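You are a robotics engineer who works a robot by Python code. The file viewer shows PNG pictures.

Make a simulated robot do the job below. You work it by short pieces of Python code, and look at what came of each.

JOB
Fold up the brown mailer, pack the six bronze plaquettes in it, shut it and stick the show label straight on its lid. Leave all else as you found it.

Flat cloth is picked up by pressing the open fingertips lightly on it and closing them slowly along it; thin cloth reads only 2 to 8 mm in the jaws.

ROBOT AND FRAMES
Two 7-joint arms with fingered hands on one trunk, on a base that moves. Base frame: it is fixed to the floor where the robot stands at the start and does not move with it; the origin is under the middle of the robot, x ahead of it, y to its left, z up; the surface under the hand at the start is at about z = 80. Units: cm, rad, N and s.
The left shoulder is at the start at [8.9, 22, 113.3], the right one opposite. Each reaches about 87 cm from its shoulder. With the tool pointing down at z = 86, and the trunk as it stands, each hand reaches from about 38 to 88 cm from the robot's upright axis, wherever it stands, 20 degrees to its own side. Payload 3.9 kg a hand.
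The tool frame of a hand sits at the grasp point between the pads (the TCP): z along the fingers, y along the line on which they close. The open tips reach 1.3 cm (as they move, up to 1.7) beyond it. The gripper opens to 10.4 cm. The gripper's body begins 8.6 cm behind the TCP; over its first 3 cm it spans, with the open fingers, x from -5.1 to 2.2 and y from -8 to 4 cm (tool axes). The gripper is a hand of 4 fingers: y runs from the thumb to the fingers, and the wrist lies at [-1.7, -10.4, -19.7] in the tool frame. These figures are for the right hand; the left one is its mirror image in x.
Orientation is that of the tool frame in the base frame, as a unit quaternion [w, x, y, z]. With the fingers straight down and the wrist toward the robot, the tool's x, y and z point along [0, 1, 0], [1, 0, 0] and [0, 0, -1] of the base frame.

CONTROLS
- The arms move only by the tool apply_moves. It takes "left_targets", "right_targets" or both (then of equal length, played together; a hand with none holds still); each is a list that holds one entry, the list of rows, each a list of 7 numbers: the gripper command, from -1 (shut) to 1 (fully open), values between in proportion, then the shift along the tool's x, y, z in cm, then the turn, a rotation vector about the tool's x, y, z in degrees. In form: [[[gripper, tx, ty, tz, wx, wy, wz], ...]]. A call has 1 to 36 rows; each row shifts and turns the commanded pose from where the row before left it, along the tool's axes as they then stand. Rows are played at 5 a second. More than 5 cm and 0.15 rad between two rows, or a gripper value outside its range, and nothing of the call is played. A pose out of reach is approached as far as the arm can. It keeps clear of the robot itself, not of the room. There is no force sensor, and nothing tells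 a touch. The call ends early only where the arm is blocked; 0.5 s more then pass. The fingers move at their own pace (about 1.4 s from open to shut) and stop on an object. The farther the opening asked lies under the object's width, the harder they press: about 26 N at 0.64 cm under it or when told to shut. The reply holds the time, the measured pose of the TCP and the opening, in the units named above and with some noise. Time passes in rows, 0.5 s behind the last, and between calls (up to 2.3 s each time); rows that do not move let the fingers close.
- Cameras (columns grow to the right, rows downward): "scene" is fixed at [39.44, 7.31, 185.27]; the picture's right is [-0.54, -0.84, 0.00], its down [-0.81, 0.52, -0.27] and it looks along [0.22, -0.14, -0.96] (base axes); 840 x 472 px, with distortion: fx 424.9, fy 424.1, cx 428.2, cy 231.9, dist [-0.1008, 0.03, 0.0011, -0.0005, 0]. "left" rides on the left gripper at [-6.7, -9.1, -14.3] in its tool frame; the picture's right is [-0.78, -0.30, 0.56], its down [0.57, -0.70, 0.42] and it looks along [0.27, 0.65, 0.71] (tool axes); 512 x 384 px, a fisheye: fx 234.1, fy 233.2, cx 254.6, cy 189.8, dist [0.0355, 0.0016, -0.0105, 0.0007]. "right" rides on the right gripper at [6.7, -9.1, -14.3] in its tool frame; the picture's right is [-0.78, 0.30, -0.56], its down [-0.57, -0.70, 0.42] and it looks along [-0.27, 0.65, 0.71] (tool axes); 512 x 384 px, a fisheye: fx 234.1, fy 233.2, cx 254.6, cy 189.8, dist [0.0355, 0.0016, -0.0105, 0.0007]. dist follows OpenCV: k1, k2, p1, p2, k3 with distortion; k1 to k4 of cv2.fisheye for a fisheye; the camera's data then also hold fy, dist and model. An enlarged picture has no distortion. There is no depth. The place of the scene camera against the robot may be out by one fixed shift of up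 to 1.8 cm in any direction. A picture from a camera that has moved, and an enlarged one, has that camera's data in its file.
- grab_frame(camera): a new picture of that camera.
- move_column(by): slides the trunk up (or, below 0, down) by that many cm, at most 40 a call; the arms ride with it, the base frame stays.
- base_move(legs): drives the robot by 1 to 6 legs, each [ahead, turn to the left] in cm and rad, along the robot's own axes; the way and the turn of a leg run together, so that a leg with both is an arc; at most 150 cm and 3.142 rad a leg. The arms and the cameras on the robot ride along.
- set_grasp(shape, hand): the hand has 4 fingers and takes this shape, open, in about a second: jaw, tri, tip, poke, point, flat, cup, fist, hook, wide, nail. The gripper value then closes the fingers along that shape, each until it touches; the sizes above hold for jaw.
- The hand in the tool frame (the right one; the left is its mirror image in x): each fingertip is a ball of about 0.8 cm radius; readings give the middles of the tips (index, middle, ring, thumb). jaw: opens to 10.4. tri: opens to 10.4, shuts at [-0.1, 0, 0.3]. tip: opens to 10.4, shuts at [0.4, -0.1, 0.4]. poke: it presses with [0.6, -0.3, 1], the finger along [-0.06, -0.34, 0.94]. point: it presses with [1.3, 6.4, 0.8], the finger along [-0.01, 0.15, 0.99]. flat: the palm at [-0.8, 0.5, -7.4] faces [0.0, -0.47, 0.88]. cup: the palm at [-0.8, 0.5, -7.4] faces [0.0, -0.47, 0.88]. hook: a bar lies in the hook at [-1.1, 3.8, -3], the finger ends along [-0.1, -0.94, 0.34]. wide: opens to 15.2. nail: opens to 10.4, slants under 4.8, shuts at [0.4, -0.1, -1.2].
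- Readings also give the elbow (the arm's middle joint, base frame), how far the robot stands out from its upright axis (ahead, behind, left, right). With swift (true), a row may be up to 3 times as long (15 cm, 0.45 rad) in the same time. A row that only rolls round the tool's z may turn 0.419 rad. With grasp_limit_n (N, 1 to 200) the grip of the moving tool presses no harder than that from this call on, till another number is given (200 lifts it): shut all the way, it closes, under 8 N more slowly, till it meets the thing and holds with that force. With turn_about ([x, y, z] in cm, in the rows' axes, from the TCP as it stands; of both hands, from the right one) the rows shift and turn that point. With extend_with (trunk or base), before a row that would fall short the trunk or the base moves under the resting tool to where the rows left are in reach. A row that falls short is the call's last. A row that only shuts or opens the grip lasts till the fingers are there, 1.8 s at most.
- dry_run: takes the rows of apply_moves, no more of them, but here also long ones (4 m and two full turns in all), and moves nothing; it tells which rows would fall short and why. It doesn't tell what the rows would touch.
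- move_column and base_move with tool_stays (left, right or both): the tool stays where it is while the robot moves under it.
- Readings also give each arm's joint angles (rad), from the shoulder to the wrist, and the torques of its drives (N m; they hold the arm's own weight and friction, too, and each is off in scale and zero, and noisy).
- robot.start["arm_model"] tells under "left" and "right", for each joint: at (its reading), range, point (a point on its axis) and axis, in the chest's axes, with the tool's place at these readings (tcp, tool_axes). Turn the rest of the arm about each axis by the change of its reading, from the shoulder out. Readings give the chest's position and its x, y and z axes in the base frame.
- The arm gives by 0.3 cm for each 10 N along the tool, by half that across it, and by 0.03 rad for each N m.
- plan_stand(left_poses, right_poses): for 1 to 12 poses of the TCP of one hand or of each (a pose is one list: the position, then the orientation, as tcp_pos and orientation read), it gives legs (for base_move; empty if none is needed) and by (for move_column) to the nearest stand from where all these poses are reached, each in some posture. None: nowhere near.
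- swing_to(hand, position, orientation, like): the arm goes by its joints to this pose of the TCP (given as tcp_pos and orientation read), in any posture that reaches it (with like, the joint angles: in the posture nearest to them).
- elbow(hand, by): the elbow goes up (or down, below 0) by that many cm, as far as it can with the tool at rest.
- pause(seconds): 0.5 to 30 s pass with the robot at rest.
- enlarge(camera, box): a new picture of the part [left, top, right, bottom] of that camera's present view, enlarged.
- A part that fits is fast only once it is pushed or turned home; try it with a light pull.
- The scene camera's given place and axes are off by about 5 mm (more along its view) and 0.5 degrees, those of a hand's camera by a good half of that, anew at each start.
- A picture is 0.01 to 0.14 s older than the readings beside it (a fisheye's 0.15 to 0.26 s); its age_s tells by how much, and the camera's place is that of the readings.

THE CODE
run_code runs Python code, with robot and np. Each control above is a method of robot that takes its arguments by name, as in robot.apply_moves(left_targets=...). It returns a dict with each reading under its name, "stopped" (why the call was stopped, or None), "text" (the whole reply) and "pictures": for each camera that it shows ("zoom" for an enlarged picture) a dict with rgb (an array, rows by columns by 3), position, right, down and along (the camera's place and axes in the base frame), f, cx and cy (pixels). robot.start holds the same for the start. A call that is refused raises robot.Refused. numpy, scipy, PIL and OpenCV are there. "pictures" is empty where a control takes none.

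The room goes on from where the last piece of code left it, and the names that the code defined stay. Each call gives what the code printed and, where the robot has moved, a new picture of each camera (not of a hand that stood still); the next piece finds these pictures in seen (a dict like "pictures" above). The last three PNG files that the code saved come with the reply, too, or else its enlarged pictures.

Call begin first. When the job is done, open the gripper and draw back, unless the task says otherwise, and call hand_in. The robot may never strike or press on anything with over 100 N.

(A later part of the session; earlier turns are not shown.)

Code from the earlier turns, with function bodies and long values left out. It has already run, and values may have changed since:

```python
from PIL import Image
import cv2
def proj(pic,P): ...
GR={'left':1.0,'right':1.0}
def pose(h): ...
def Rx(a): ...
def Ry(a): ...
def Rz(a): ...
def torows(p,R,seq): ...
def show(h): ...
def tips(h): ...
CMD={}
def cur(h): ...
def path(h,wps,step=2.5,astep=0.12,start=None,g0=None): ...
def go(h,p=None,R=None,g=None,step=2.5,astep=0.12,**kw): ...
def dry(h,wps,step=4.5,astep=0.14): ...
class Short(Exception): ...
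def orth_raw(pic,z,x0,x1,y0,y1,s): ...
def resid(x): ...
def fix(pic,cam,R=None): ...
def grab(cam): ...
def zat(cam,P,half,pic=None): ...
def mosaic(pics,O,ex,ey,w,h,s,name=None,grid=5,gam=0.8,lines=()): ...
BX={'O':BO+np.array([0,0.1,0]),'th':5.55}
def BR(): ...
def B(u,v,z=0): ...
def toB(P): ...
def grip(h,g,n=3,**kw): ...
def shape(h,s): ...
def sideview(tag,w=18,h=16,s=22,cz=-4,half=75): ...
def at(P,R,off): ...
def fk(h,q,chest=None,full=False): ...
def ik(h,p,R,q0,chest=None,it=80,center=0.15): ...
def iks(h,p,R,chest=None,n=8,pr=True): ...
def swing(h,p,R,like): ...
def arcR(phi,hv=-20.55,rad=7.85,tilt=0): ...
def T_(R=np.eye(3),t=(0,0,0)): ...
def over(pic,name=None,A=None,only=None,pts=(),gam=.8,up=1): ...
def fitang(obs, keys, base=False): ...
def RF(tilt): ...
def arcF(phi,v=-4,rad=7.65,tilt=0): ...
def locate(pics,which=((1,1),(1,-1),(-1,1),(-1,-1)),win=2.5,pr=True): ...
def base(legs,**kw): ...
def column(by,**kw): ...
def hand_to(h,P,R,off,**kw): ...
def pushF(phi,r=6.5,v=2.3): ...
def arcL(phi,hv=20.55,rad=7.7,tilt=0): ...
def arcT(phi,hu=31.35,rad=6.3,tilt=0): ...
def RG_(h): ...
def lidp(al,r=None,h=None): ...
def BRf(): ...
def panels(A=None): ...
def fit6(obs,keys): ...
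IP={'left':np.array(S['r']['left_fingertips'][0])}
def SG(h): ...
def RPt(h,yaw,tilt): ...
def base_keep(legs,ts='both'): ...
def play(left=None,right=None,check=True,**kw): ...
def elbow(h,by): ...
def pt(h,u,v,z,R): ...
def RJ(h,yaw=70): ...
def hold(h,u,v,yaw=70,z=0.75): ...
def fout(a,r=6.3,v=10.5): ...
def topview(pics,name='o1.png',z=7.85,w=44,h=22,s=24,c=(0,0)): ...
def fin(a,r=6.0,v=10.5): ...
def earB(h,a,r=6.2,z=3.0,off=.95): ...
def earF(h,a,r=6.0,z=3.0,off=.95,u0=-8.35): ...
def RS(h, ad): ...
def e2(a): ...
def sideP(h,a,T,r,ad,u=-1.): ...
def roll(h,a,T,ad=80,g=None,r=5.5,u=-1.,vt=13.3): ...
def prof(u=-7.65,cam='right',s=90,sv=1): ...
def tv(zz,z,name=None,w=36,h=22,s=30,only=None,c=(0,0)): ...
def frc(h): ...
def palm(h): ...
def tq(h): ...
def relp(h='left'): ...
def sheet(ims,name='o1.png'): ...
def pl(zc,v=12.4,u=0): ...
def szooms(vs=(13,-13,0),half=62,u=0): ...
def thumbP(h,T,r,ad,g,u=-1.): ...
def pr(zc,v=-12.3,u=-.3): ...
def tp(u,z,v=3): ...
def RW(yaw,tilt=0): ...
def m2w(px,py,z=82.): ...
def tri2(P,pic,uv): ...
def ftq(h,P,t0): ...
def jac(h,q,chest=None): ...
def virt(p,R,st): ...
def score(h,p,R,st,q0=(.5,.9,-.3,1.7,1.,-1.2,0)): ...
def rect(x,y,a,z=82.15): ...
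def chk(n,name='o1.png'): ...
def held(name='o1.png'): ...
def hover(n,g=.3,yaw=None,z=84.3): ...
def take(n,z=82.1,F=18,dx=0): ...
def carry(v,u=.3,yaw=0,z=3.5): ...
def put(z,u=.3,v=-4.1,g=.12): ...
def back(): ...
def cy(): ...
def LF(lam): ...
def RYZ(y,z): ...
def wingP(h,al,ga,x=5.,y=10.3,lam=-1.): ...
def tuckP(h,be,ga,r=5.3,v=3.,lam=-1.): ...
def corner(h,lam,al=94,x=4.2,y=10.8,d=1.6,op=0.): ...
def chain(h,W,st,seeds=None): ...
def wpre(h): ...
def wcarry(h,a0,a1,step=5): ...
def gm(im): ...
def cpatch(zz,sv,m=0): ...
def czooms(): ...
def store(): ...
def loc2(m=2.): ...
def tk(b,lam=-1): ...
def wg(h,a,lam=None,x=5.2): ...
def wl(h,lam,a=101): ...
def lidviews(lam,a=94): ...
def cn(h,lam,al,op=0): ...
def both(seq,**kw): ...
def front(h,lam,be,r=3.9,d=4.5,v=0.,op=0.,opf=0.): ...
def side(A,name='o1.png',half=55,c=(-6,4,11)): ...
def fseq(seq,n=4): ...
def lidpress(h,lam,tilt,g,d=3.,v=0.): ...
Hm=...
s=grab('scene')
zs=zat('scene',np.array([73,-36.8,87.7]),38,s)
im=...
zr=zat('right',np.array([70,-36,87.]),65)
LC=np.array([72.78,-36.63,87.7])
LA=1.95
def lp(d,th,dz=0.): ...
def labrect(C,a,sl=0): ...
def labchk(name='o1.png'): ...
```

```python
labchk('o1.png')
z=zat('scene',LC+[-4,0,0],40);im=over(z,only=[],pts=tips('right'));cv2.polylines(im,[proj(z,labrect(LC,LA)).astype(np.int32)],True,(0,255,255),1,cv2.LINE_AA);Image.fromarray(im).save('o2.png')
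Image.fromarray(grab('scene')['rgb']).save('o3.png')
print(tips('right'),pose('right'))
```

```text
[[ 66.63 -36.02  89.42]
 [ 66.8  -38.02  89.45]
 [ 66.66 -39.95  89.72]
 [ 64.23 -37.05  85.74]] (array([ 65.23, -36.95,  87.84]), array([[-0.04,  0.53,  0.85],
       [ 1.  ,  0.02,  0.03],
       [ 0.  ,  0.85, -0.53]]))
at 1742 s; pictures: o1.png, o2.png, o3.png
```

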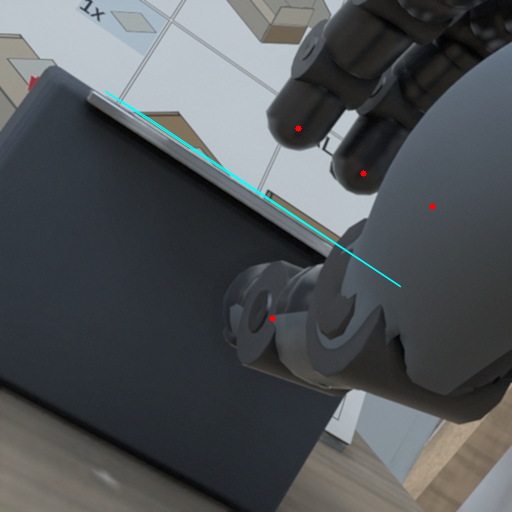

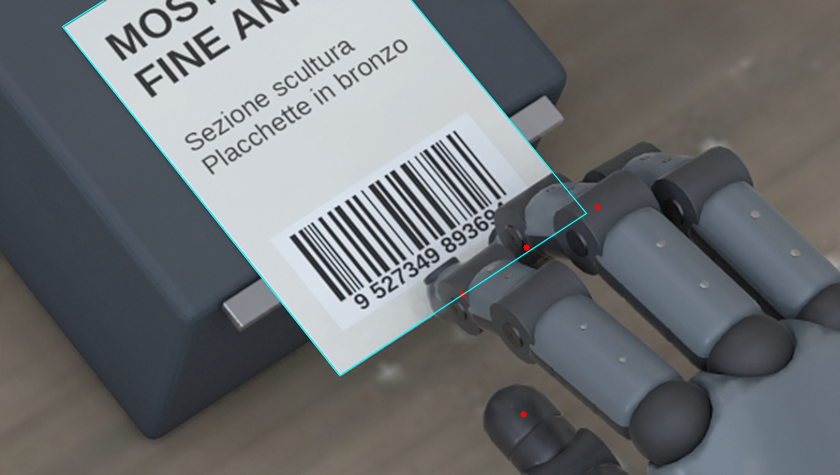

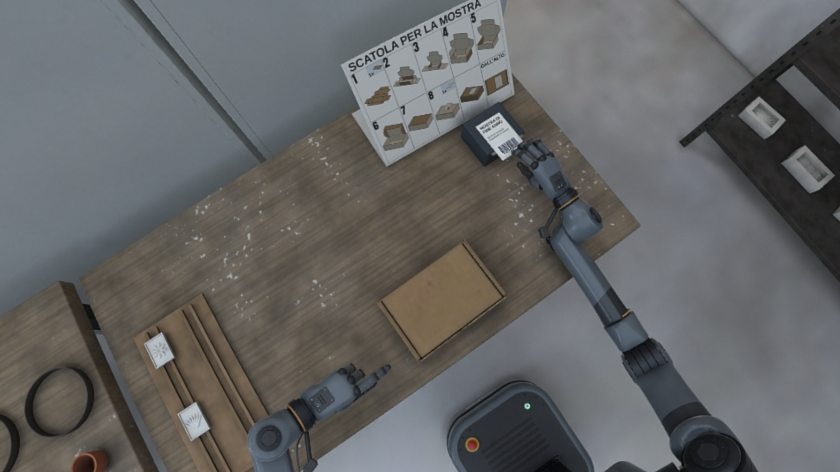

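```python
go('right',*lp(1.35,58),step=.6)
labchk('o1.png')
z=zat('scene',LC+[-4,0,0],40);im=over(z,only=[],pts=tips('right'));cv2.polylines(im,[proj(z,labrect(LC,LA)).astype(np.int32)],True,(0,255,255),1,cv2.LINE_AA);Image.fromarray(im).save('o2.png')
z=zat('scene',[84,-38,95],40);Image.fromarray(z['rgb']).save('o3.png')
print(tips('right'),pose('right'))
```

```text
right t 1743.1 pos [ 68.03 -36.75  87.71] err [-0.11  0.04 -0.18] rot err [0.02 0.05 0.19] w 3.03 q [ 0.5   0.37  0.02  1.02 -0.35  0.16  0.7 ]
[[ 69.43 -35.82  89.29]
 [ 69.6  -37.82  89.32]
 [ 69.46 -39.75  89.59]
 [ 67.03 -36.85  85.61]] (array([ 68.03, -36.75,  87.71]), array([[-0.04,  0.53,  0.85],
       [ 1.  ,  0.02,  0.03],
       [ 0.  ,  0.85, -0.53]]))
at 1743 s; pictures: scene, right, o1.png, o2.png, o3.png
```

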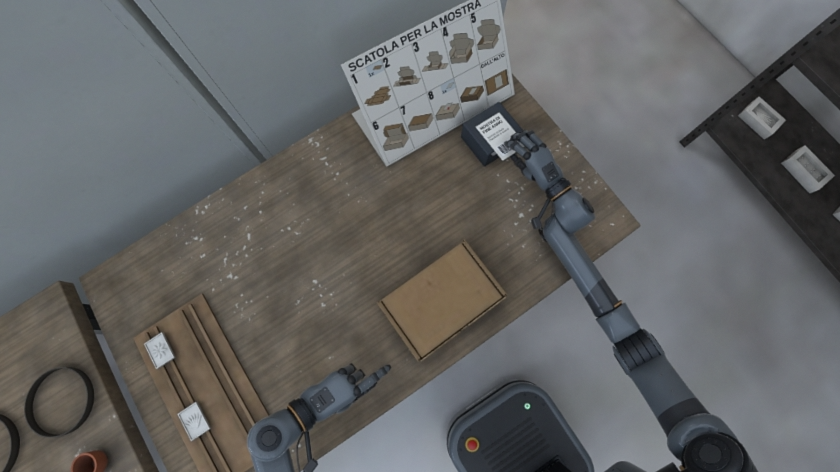

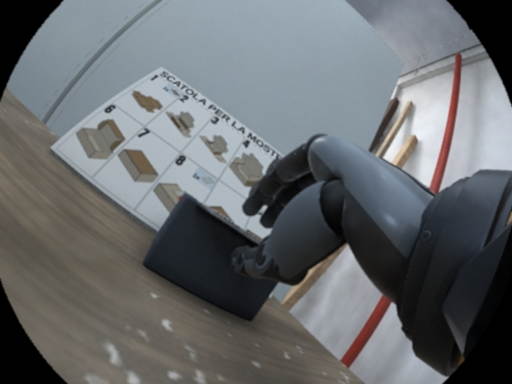

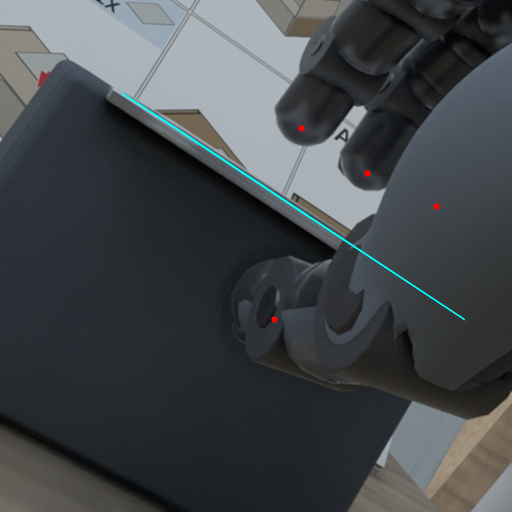

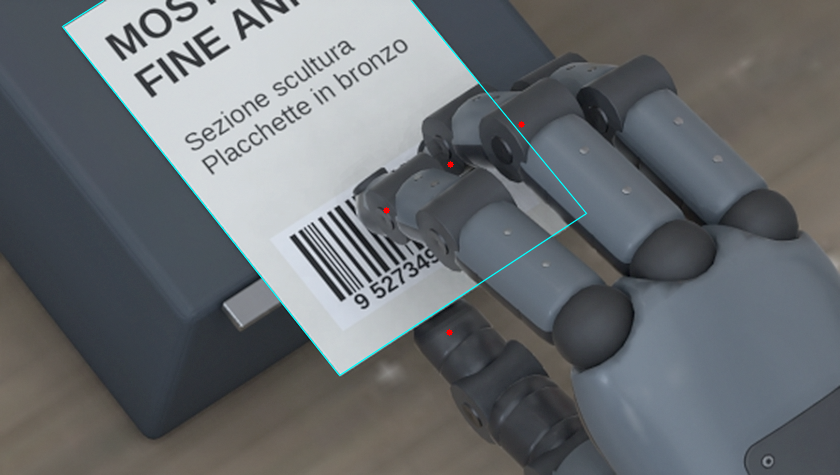

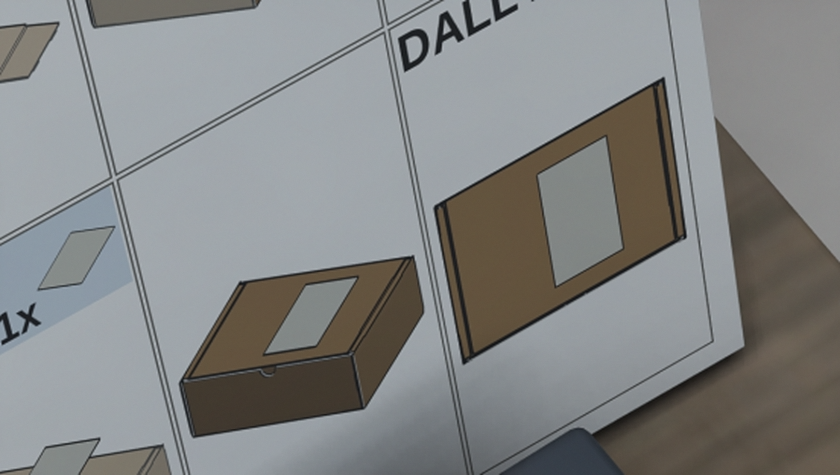

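```python
go('right',*lp(1.6,60,.1),step=.4)
play(right=path('right',[(None,None,-.75,2),(None,None,-1,3),(None,None,-1,3)]),grasp_limit_n=12)
labchk('o1.png')
z=zat('scene',LC+[-1,0,0],45);im=over(z,only=[],pts=tips('right'));cv2.polylines(im,[proj(z,labrect(LC,LA)).astype(np.int32)],True,(0,255,255),1,cv2.LINE_AA);Image.fromarray(im).save('o2.png')
print(tips('right'),pose('right'))
```

```text
right t 1743.8 pos [ 68.19 -36.79  87.9 ] err [-0.19 -0.01 -0.07] rot err [-0.06  0.2   0.26] w 3.03 q [ 0.51  0.34  0.06  0.99 -0.35  0.21  0.66]
right t 1747.1 pos [ 68.19 -36.78  87.93] err [-0.19 -0.   -0.04] rot err [-0.03  0.09  0.37] w 0.68 q [ 0.51  0.34  0.06  0.99 -0.35  0.21  0.65]
[[ 68.89 -36.05  88.5 ]
 [ 68.83 -37.88  88.64]
 [ 68.65 -39.77  88.5 ]
 [ 67.86 -36.85  87.34]] (array([ 68.19, -36.78,  87.93]), array([[-0.04,  0.5 ,  0.86],
       [ 1.  ,  0.02,  0.03],
       [-0.  ,  0.87, -0.5 ]]))
at 1747 s; pictures: scene, right, o1.png, o2.png
```

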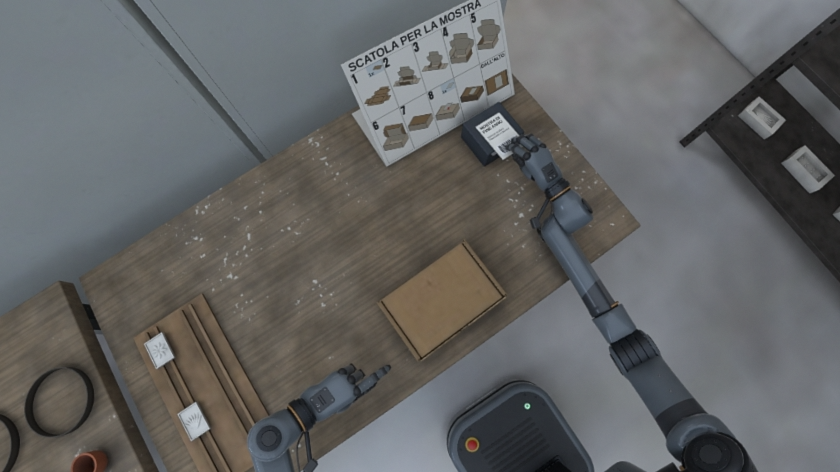

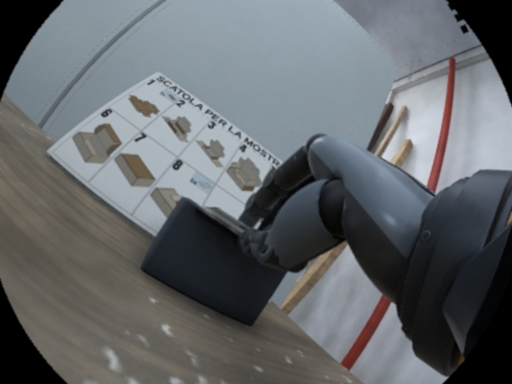

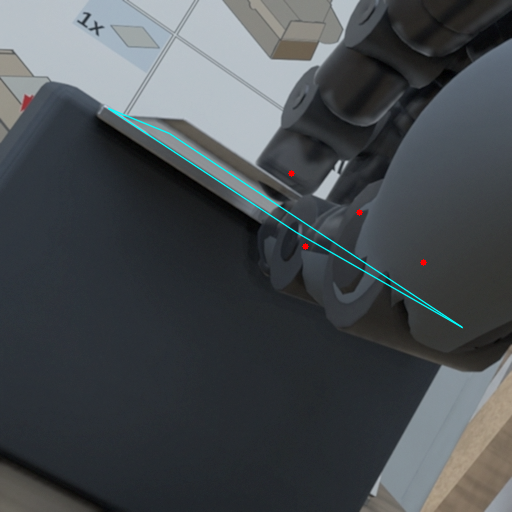

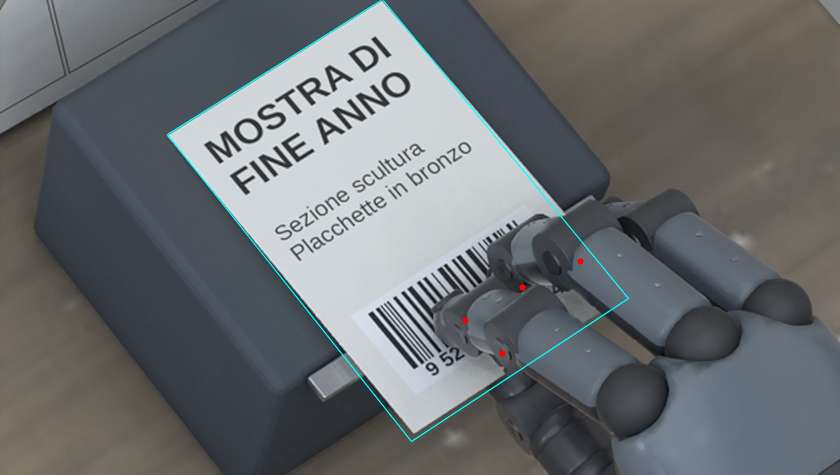

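```python
zd0=z
go('right',*lp(1.2,66,2.0),step=.4,astep=.03)
labchk('o1.png')
z=zat('scene',LC+[-1,0,0],45);im=over(z,only=[],pts=tips('right'));cv2.polylines(im,[proj(z,labrect(LC,LA)).astype(np.int32)],True,(0,255,255),1,cv2.LINE_AA);Image.fromarray(im).save('o2.png')
print(tips('right'),pose('right'))
```

```text
right t 1748.5 pos [ 67.89 -36.98  89.81] err [-0.07 -0.19 -0.03] rot err [-0.02  0.01  0.16] w 0.32 q [ 0.51  0.29  0.14  1.   -0.34  0.3   0.57]
[[ 68.52 -36.18  90.25]
 [ 68.47 -38.07  90.47]
 [ 68.27 -40.    90.43]
 [ 67.72 -36.82  89.16]] (array([ 67.89, -36.98,  89.81]), array([[-0.04,  0.41,  0.91],
       [ 1.  ,  0.02,  0.03],
       [-0.  ,  0.91, -0.41]]))
at 1748 s; pictures: scene, right, o1.png, o2.png
```

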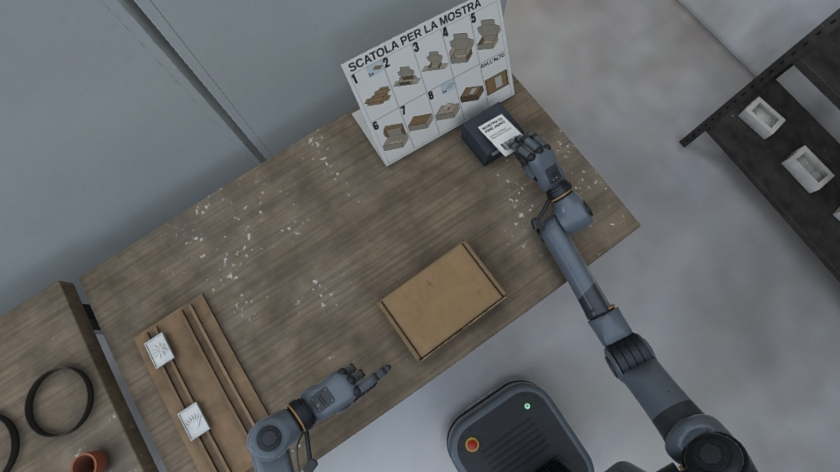

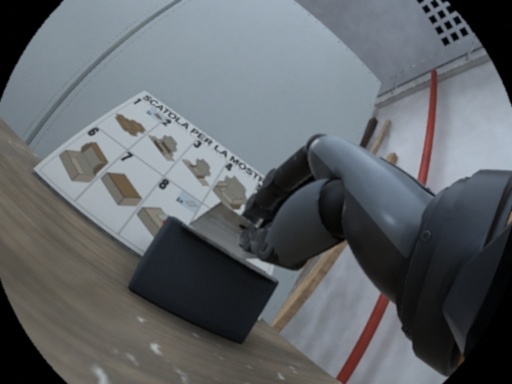

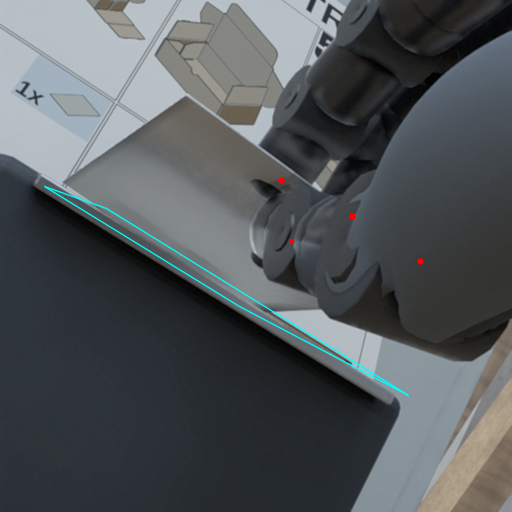

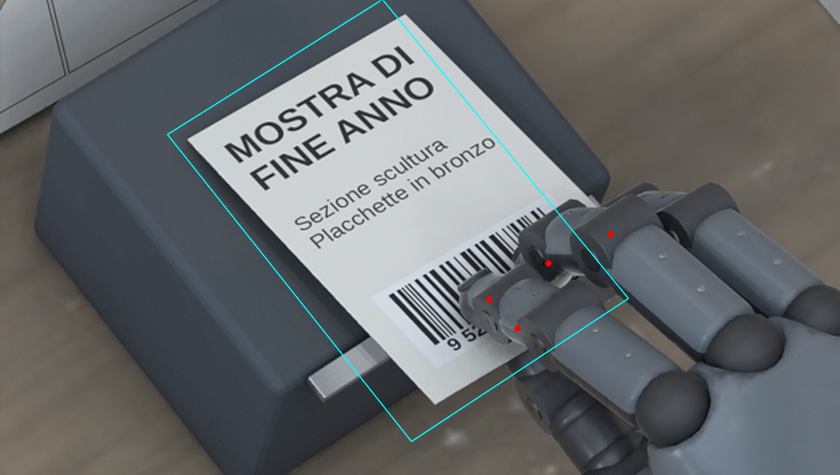

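```python
play(right=path('right',[(*lp(.6,73,5),None),(*lp(-2,80,10),None)],.7,.04))
z=zat('right',pose('right')[0]+pose('right')[1][:,2]*2,85);Image.fromarray(over(z,only=[],pts=tips('right'))).save('o1.png')
z=zat('scene',pose('right')[0]+[4,0,0],50);im=over(z,only=[],pts=tips('right'));Image.fromarray(im).save('o2.png');zs=z
print(tips('right'),pose('right'))
```

```text
right t 1751.6 pos [ 64.49 -36.99  97.63] err [-0.25 -0.09 -0.13] rot err [-0.05 -0.25  0.01] w 0.31 q [ 0.46  0.2   0.26  1.18 -0.39  0.43  0.54]
[[ 64.97 -36.3   98.32]
 [ 64.82 -38.1   98.24]
 [ 64.7  -40.01  98.3 ]
 [ 64.51 -36.95  97.11]] (array([ 64.49, -36.99,  97.63]), array([[-0.03,  0.17,  0.98],
       [ 1.  ,  0.01,  0.03],
       [-0.  ,  0.99, -0.17]]))
at 1752 s; pictures: scene, right, o1.png, o2.png
```

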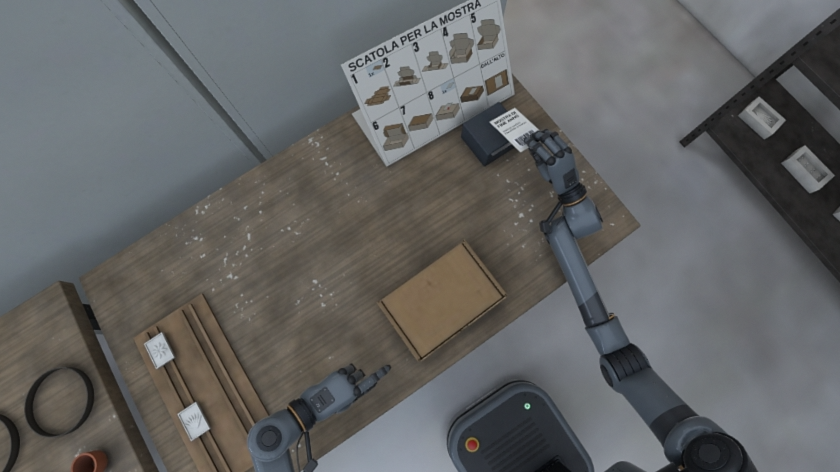

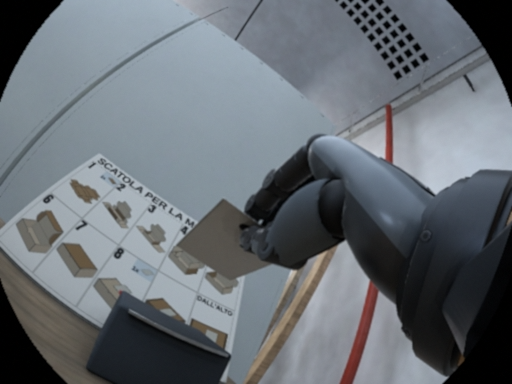

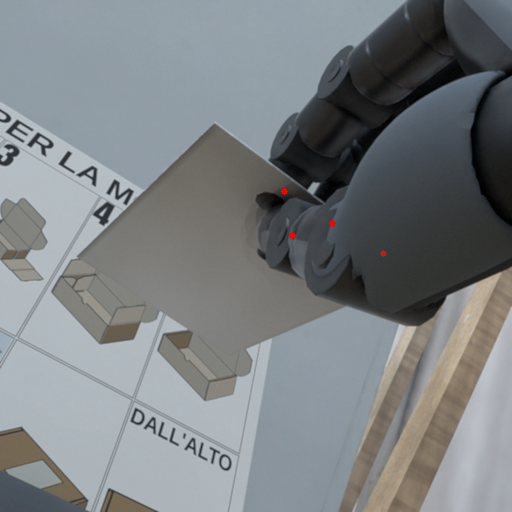

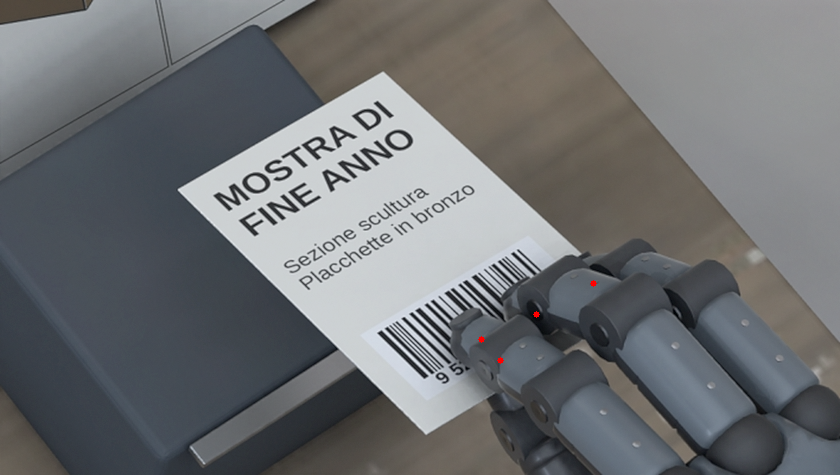

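```python
from scipy.optimize import least_squares
from scipy.spatial.transform import Rotation as Rot
zr=zat('right',pose('right')[0]+pose('right')[1][:,2]*2,85)
LCN=np.array([[5.7,3.8,0],[5.7,-3.8,0],[-5.7,-3.8,0],[-5.7,3.8,0]]) # FL,FR,NR,NL
def labfit(obs,x0,show=True):
    def W(x): return x[:3]+LCN@(Rz(x[3])@Ry(x[4])@Rx(x[5])).T
    def res(x):
        P=W(x);r=[]
        for pic,i,px,w in obs:
            d=np.linalg.norm(P[i]-pic['position'])
            r+=list((proj(pic,P[i])[0]-px)*d/pic['f']*w)
        return np.array(r)
    s=least_squares(res,x0)
    if show: print('fit',s.x.round(2),'res',s.fun.round(2))
    return s.x,W(s.x)
obs=[(zs,0,(178,189),1),(zs,1,(384,71),1),(zs,3,(426,435),1),(zr,3,(215,123),1),(zr,0,(78,258),1)]
x,Wc=labfit(obs,[69,-37,97,2,10,0])
x1,_=labfit(obs[:3],x)
p,R=pose('right');print((Wc-p)@R)
im=zr['rgb'].copy();cv2.polylines(im,[proj(zr,Wc).astype(np.int32)],True,(0,255,255),1,cv2.LINE_AA);Image.fromarray(im).save('o1.png')
im=zs['rgb'].copy();cv2.polylines(im,[proj(zs,Wc).astype(np.int32)],True,(0,255,255),1,cv2.LINE_AA);Image.fromarray(im).save('o2.png')
```

```text
fit [ 69.03 -36.96  96.65   1.09  13.84   2.85] res [ 0.   -0.    0.02  0.   -0.06  0.01  0.06  0.02 -0.02 -0.01]
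fit [ 68.98 -36.9   96.81   1.36  13.84   3.14] res [ 0.  0. -0. -0.  0. -0.]
[[ 3.59 -0.4  10.4 ]
 [-4.   -0.8  10.26]
 [-3.83  0.01 -1.11]
 [ 3.75  0.42 -0.97]]
at 1752 s; pictures: o1.png, o2.png
```

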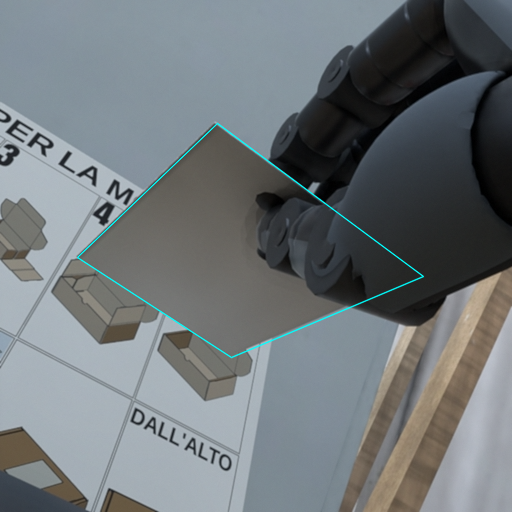

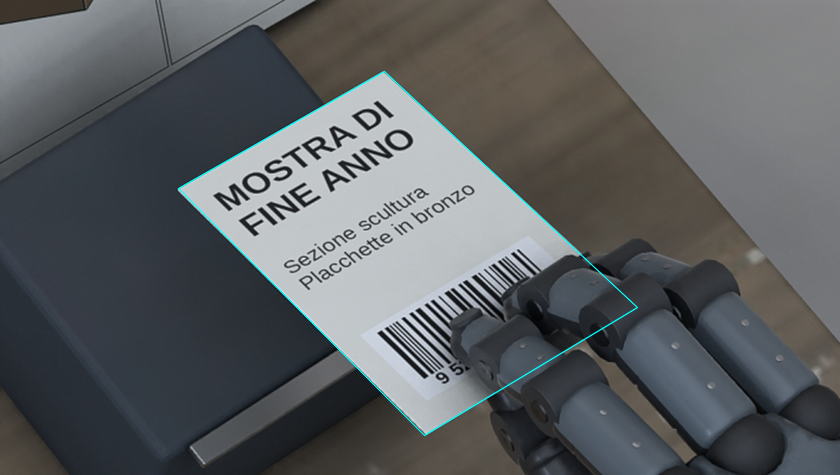

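```python
p,R=pose('right')
LRt=R.T@(Rz(x[3])@Ry(x[4])@Rx(x[5]));Lpt=(x[:3]-p)@R
def labpose(sl,dz=0.,u=0.,v=-2.,yaw=0.,roll=0.):
    # far edge middle at B(u+5.7,v,8.02+dz)
    RL=BR()@Rz(yaw)@Ry(sl)@Rx(roll);C=B(u+5.7,v,8.02+dz)-RL@[5.7,0,0]
    R=RL@LRt.T;return C-R@Lpt,R
p1,R1=labpose(18,6);print(p1,toB(p1),R1)
p2,R2=labpose(18,0);print(p2,toB(p2),p2+R2@[-1.7,-10.4,-19.7])
s=path('right',[(p+[-6,3,4],R,None),(p1+[4,-10,4],R1,None),(p1,R1,None),(p2,R2,None)],2.5,.1)
print(len(s));print(robot.dry_run(right_targets=[torows(*cur('right'),s)])['text'])
```

```text
[42.41 -3.91 97.08] [-4.18 -1.95 17.08] [[-0.09  0.24  0.97]
 [ 0.99  0.07  0.08]
 [-0.05  0.97 -0.24]]
[42.41 -3.91 91.08] [-4.18 -1.95 11.08] [21.05 -7.84 85.83]
22
every row is in reach
right fingertips at the last pose, as now bent (base frame): [[42.6, -3.2, 91.6], [42.7, -5.0, 91.7], [42.7, -6.9, 91.8], [42.2, -4.0, 90.4]]
at 1752 s; pictures: scene
```

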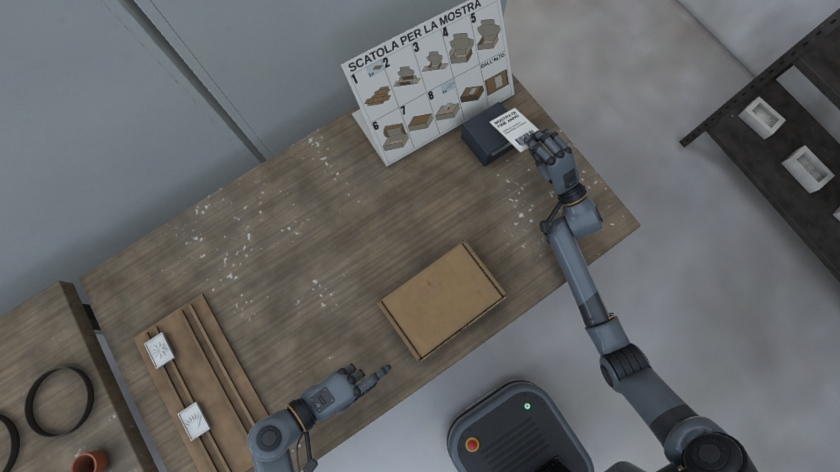

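```python
play(right=path('right',[(p+[-6,3,6],R,None),(p1+[3,-10,6],R1,None),(p1,R1,None)],1.8,.08))
def labW():
    p,R=pose('right');return p+R@Lpt+LCN@(R@LRt).T
def labover(z,name,extra=True):
    im=over(z,only=[],pts=tips('right'))
    cv2.polylines(im,[proj(z,labW()).astype(np.int32)],True,(0,255,255),1,cv2.LINE_AA)
    if extra: cv2.polylines(im,[proj(z,np.array([B(a,b-2,8.0) for a,b,_ in LCN])).astype(np.int32)],True,(255,255,0),1,cv2.LINE_AA)
    Image.fromarray(im).save(name)
zs=zat('scene',B(0,-2,12),60);labover(zs,'o1.png')
zl=zat('left',B(-3,-2,13),80);labover(zl,'o2.png')
zr=zat('right',pose('right')[0]+pose('right')[1][:,2]*2,110);labover(zr,'o3.png')
```

```text
right t 1759.1 pos [42.37 -3.9  96.98] err [-0.04  0.01 -0.1 ] rot err [-0.14  0.29 -0.07] w 0.29 q [ 0.06  0.51 -0.68  2.33  1.91  0.77 -1.84]
at 1759 s; pictures: scene, right, o1.png, o2.png, o3.png
```

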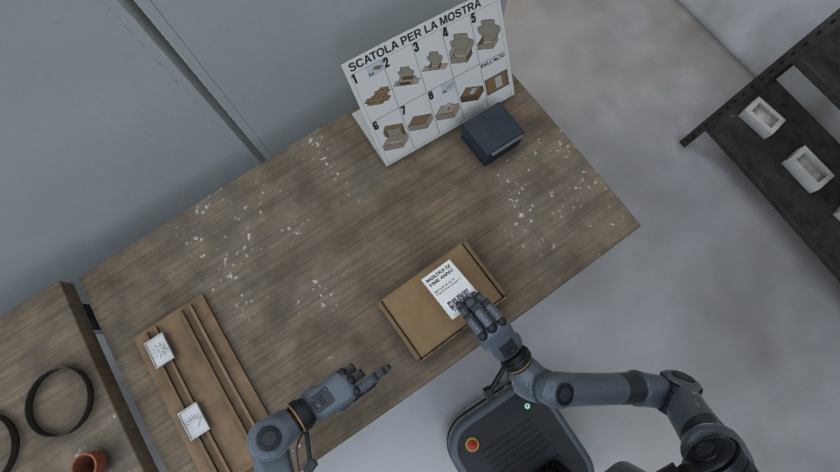

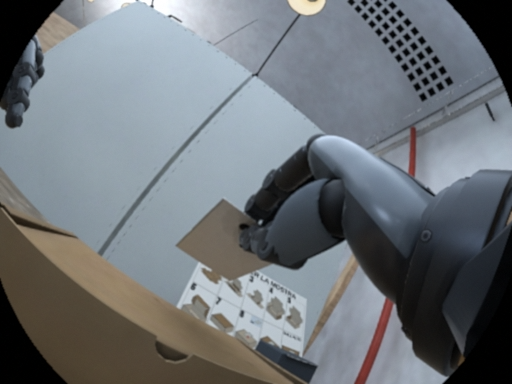

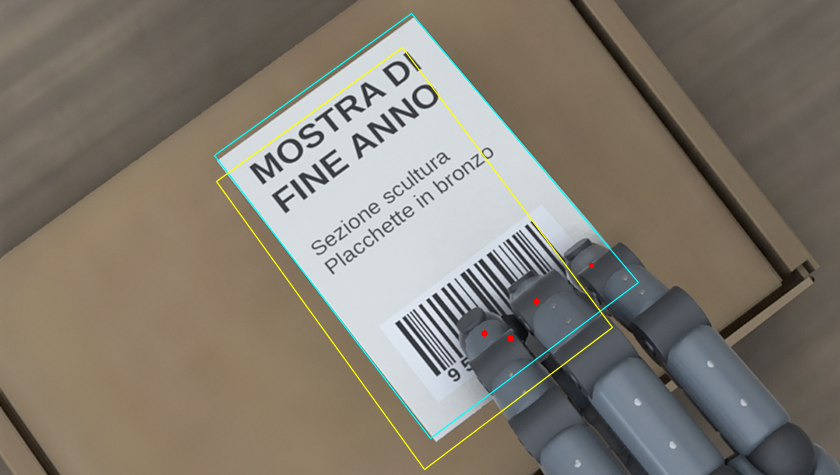

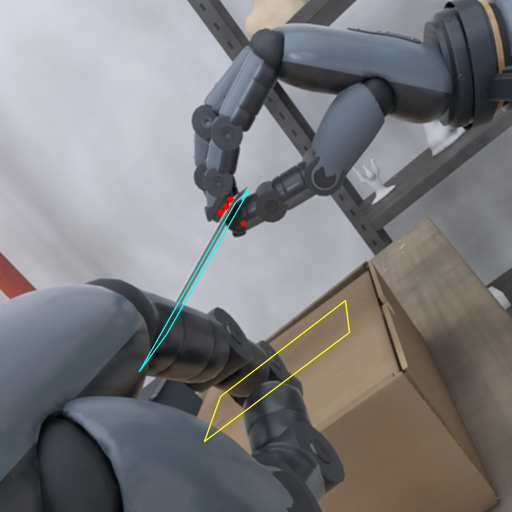

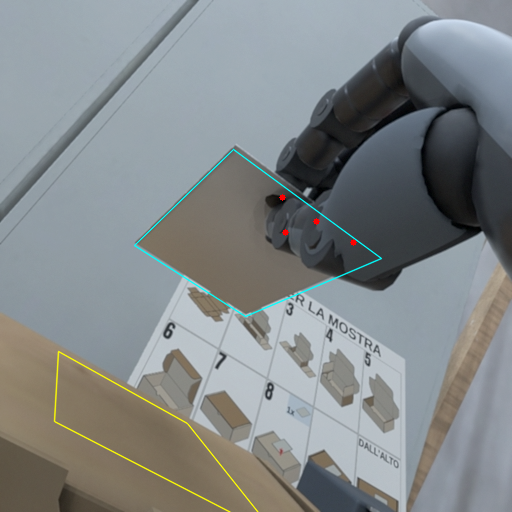

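```python
zl=zat('left',B(-6,-2,13),70)
im=mosaic([zl],B(-4,-2,13),BR()[:,0],np.array([0,0,1.]),24,16,40,grid=1,gam=.7);Image.fromarray(im).save('o1.png')
print(toB(pose('right')[0]),toB(zl['position']))
```

```text
[-4.22 -1.94 16.98] [-11.17  39.13  17.52]
at 1759 s; pictures: o1.png
```

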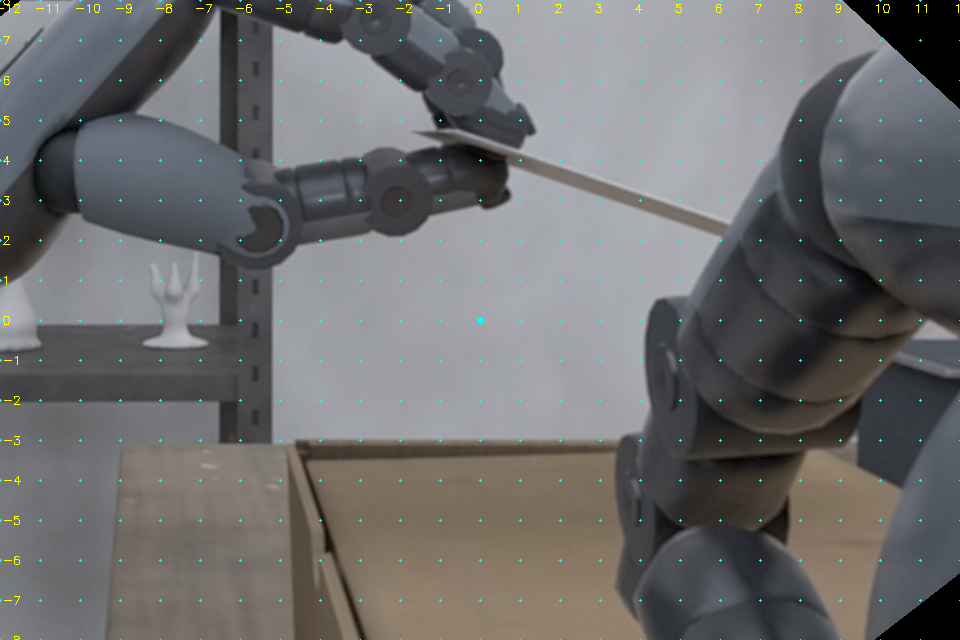

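```python
p,R=pose('left');print((tips('left')-p)@R,IP, toB(tips('left')))
for yaw,tilt in((80,0),(70,5),(60,5),(70,10)):
    Rl=RPt('left',yaw,tilt)
    print(yaw,tilt,toB(pt('left',4.3,-2,9,Rl)[0]+((tips('left')-p)@R)@Rl.T).round(1).tolist())
    dry('left',[(*pt('left',0,20,17,Rl),None),(*pt('left',4.3,-2,14,Rl),None),(*pt('left',4.3,-2,8.6,Rl),None),(*pt('left',4.3,-5,8.6,Rl),None)])
```

```text
[[-1.38  6.26 -0.06]
 [ 1.09 -0.71 -5.63]
 [ 3.   -1.02 -6.12]
 [-1.93  2.99 -2.59]] {'left': array([-1.34,  6.38,  0.05]), 'right': array([ 1.38,  6.27, -0.09])} [[-5.3  18.6  12.17]
 [-3.15 27.46 13.79]
 [-1.25 28.03 14.06]
 [-5.99 22.65 12.86]]
80 0 [[4.2, -1.9, 9.1], [5.5, 5.4, 14.7], [7.3, 6.0, 15.2], [3.1, 1.2, 11.6]]
left every row is in reach
left fingertips at the last pose, as now bent (base frame): [[51.1, -6.4, 88.5], [51.8, 1.0, 94.2], [53.6, 1.7, 94.7], [49.7, -3.3, 91.2]]
70 5 [[4.2, -1.9, 9.1], [4.0, 5.9, 14.0], [5.7, 6.9, 14.5], [2.5, 1.2, 11.3]]
left every row is in reach
left fingertips at the last pose, as now bent (base frame): [[51.1, -6.3, 88.5], [50.3, 1.5, 93.5], [51.9, 2.5, 94.0], [49.1, -3.3, 90.8]]
60 5 [[4.2, -1.9, 9.1], [2.6, 5.8, 14.0], [4.1, 7.0, 14.5], [2.0, 0.8, 11.3]]
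left every row is in reach
left fingertips at the last pose, as now bent (base frame): [[51.1, -6.4, 88.5], [48.9, 1.2, 93.5], [50.3, 2.5, 94.0], [48.6, -3.8, 90.8]]
70 10 [[4.2, -1.9, 9.1], [3.9, 6.3, 13.4], [5.5, 7.3, 13.8], [2.4, 1.4, 11.0]]
left every row is in reach
left fingertips at the last pose, as now bent (base frame): [[51.1, -6.4, 88.6], [50.1, 1.8, 92.9], [51.7, 2.9, 93.3], [49.0, -3.2, 90.6]]
at 1759 s; pictures: scene
```

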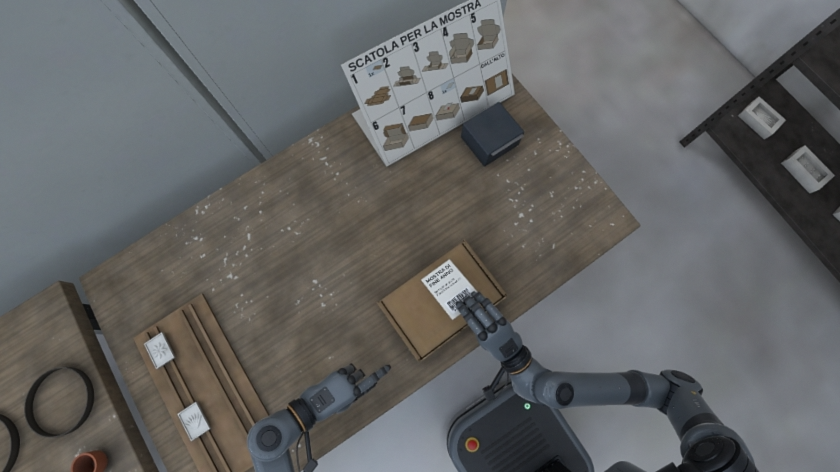

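```python
go('right',*labpose(16,1.2),step=.8)
zs=zat('scene',B(0,-2,9),55);labover(zs,'o1.png')
zl=zat('left',B(-6,-2,10),70)
im=mosaic([zl],B(-4,-2,10),BR()[:,0],np.array([0,0,1.]),24,12,40,grid=1,gam=.7);Image.fromarray(im).save('o2.png')
zz=szooms();tv(zz,8.05,'o3.png',only=['L2','R2'],w=32,h=22,s=34);
print(toB(labW()))
```

```text
right t 1760.8 pos [42.15 -3.91 91.86] err [-0.15  0.01 -0.07] rot err [0.15 0.05 0.12] w 0.29 q [ 0.03  0.51 -0.78  2.2   1.6   0.8  -1.56]
[[ 5.54  1.85  9.15]
 [ 5.55 -5.75  9.13]
 [-5.4  -5.78 12.28]
 [-5.42  1.82 12.3 ]]
at 1761 s; pictures: scene, right, o1.png, o2.png, o3.png
```

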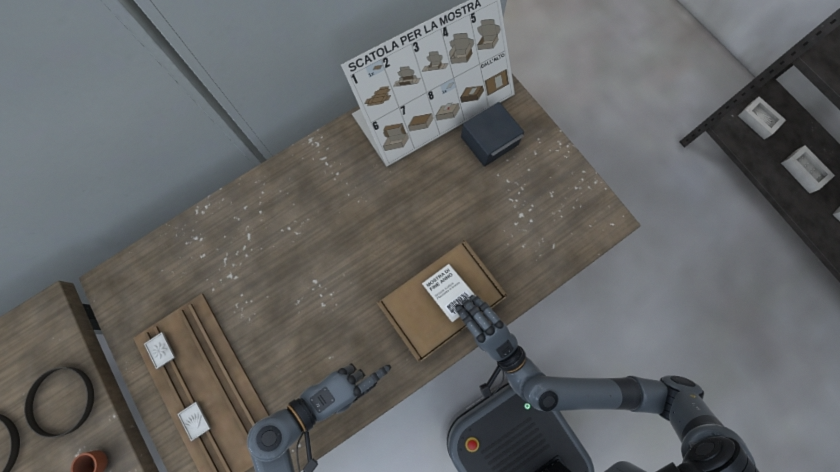

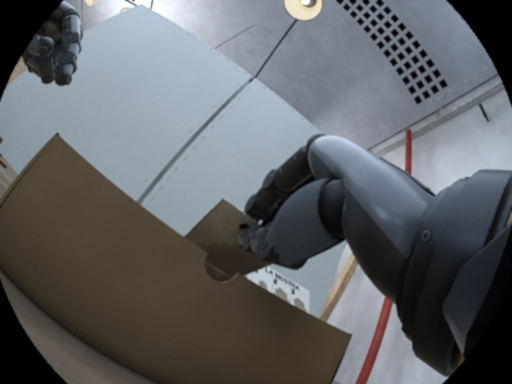

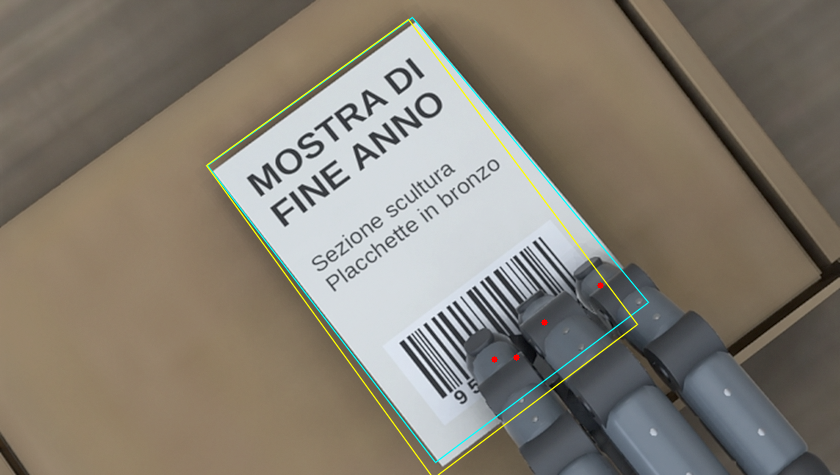

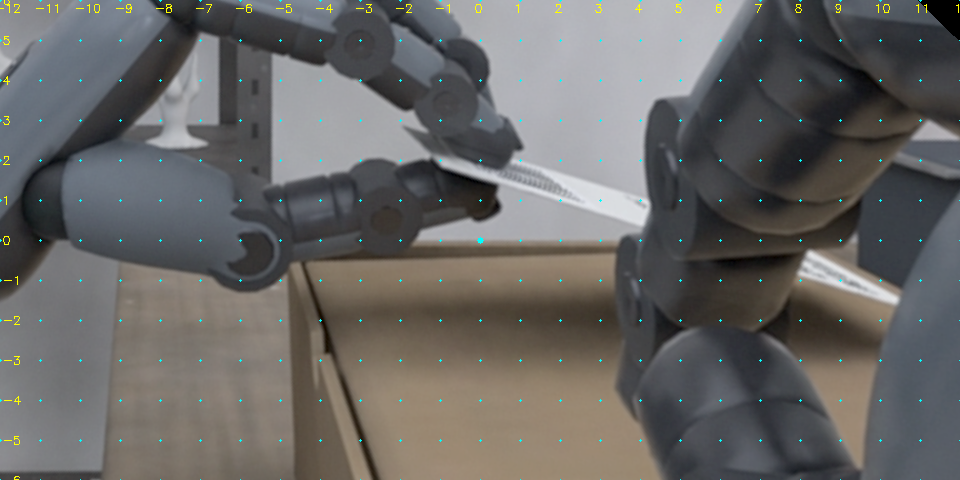

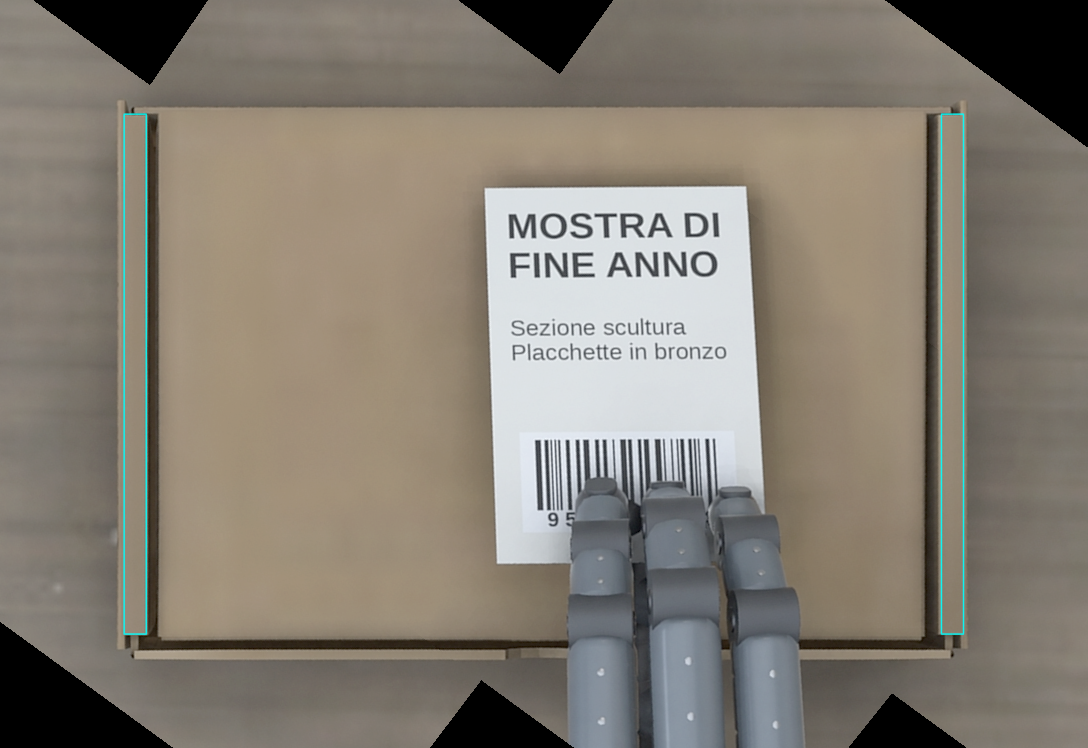

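```python
go('right',*labpose(16,0.9,u=.35,yaw=-.2),step=.8)
Rl=RPt('left',75,3)
play(left=path('left',[(*pt('left',-2,19,17,Rl),None),(*pt('left',4.7,2,15,Rl),None),(*pt('left',4.7,-2,11.8,Rl),None)],2.,.1))
print(toB(tips('left')))
zs=zat('scene',B(0,-2,9),55);labover(zs,'o1.png')
zl=zat('left',B(0,-2,9),80);labover(zl,'o2.png')
```

```text
right t 1761.6 pos [42.45 -3.85 91.59] err [-0.2   0.01 -0.04] rot err [ 0.28 -0.13 -0.09] w 0.29 q [ 0.04  0.49 -0.78  2.19  1.59  0.81 -1.56]
left t 1765.6 pos [50.55  2.97 91.4 ] err [ 0.03 -0.08 -0.12] rot err [ 0.24 -0.17  0.03] w 0.01 q [ 1.12  0.77 -0.92  1.22 -1.4   1.1   2.39]
[[ 4.65 -1.97 11.76]
 [ 5.14  5.65 16.99]
 [ 6.9   6.47 17.47]
 [ 3.23  1.16 14.13]]
at 1766 s; pictures: scene, right, left, o1.png, o2.png
```

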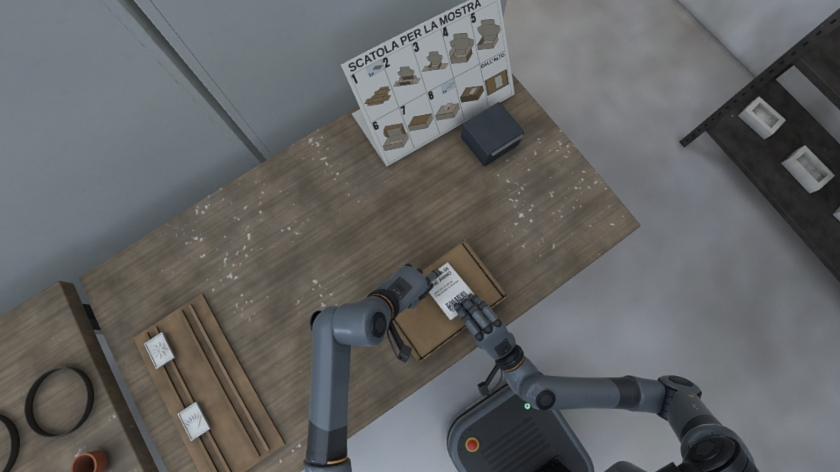

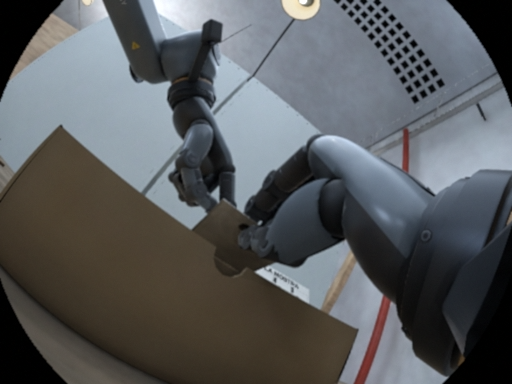

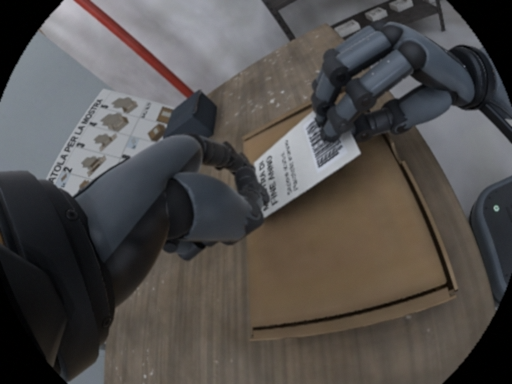

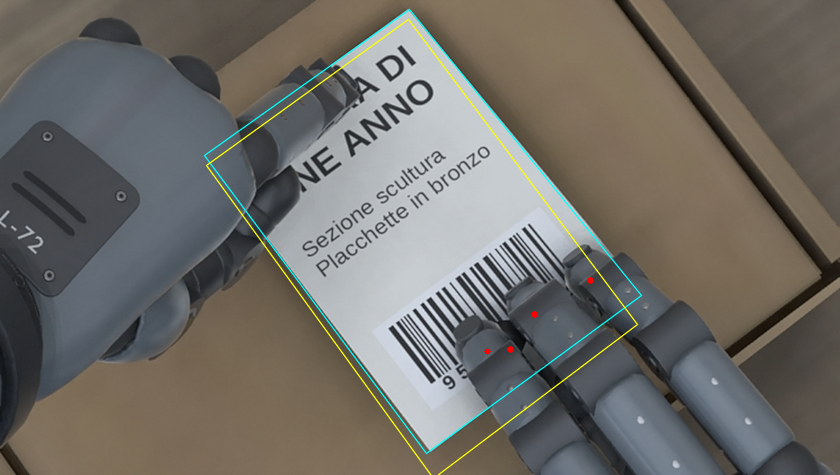

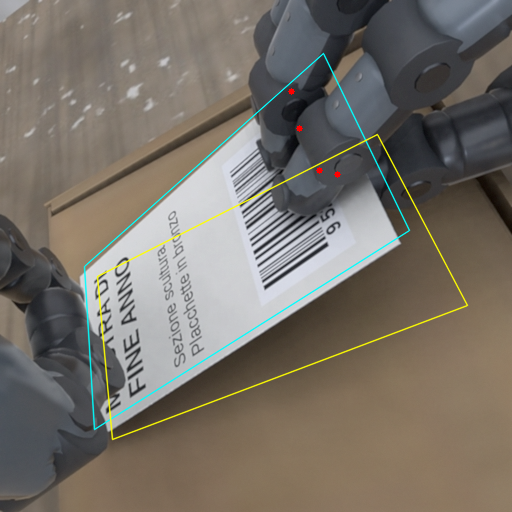

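```python
go('right',*labpose(16,-0.05,u=.25,yaw=-.2),step=.25)
zs=zat('scene',B(0,-2,9),55);labover(zs,'o1.png')
go('left',*pt('left',4.8,-2,9.9,Rl),step=.6)
t0=tq('left')
for zt in (9.5,9.25,9.0):
    go('left',*pt('left',4.8,-2,zt,Rl),step=.15,quiet=True)
    P=tips('left')[0];print(zt,toB(P),toB(pose('left')[0]+pose('left')[1]@IP['left']),'F',ftq('left',P,t0))
zs=zat('scene',B(0,-2,9),55);labover(zs,'o2.png')
zl=zat('left',B(0,-2,9),90);labover(zl,'o3.png')
```

```text
right t 1766.7 pos [42.27 -3.87 90.65] err [-0.28 -0.   -0.03] rot err [ 0.19 -0.07 -0.37] w 0.02 q [ 0.03  0.5  -0.79  2.16  1.56  0.82 -1.53]
left t 1767.8 pos [50.66  3.05 89.67] err [ 0.04 -0.01  0.05] rot err [ 0.11 -0.07  0.16] w 0.01 q [ 1.1   0.76 -0.93  1.21 -1.41  1.07  2.37]
9.5 [ 4.79 -1.81  9.71] [ 4.87 -1.92  9.6 ] F [-0.95  0.74  0.95]
9.25 [ 4.82 -1.94  9.43] [ 4.89 -2.05  9.32] F [ 1.4  -1.95 -0.2 ]
9.0 [ 4.75 -2.04  9.06] [ 4.82 -2.15  8.95] F [-0.13  0.67  1.32]
at 1770 s; pictures: scene, right, left, o1.png, o2.png, o3.png
```

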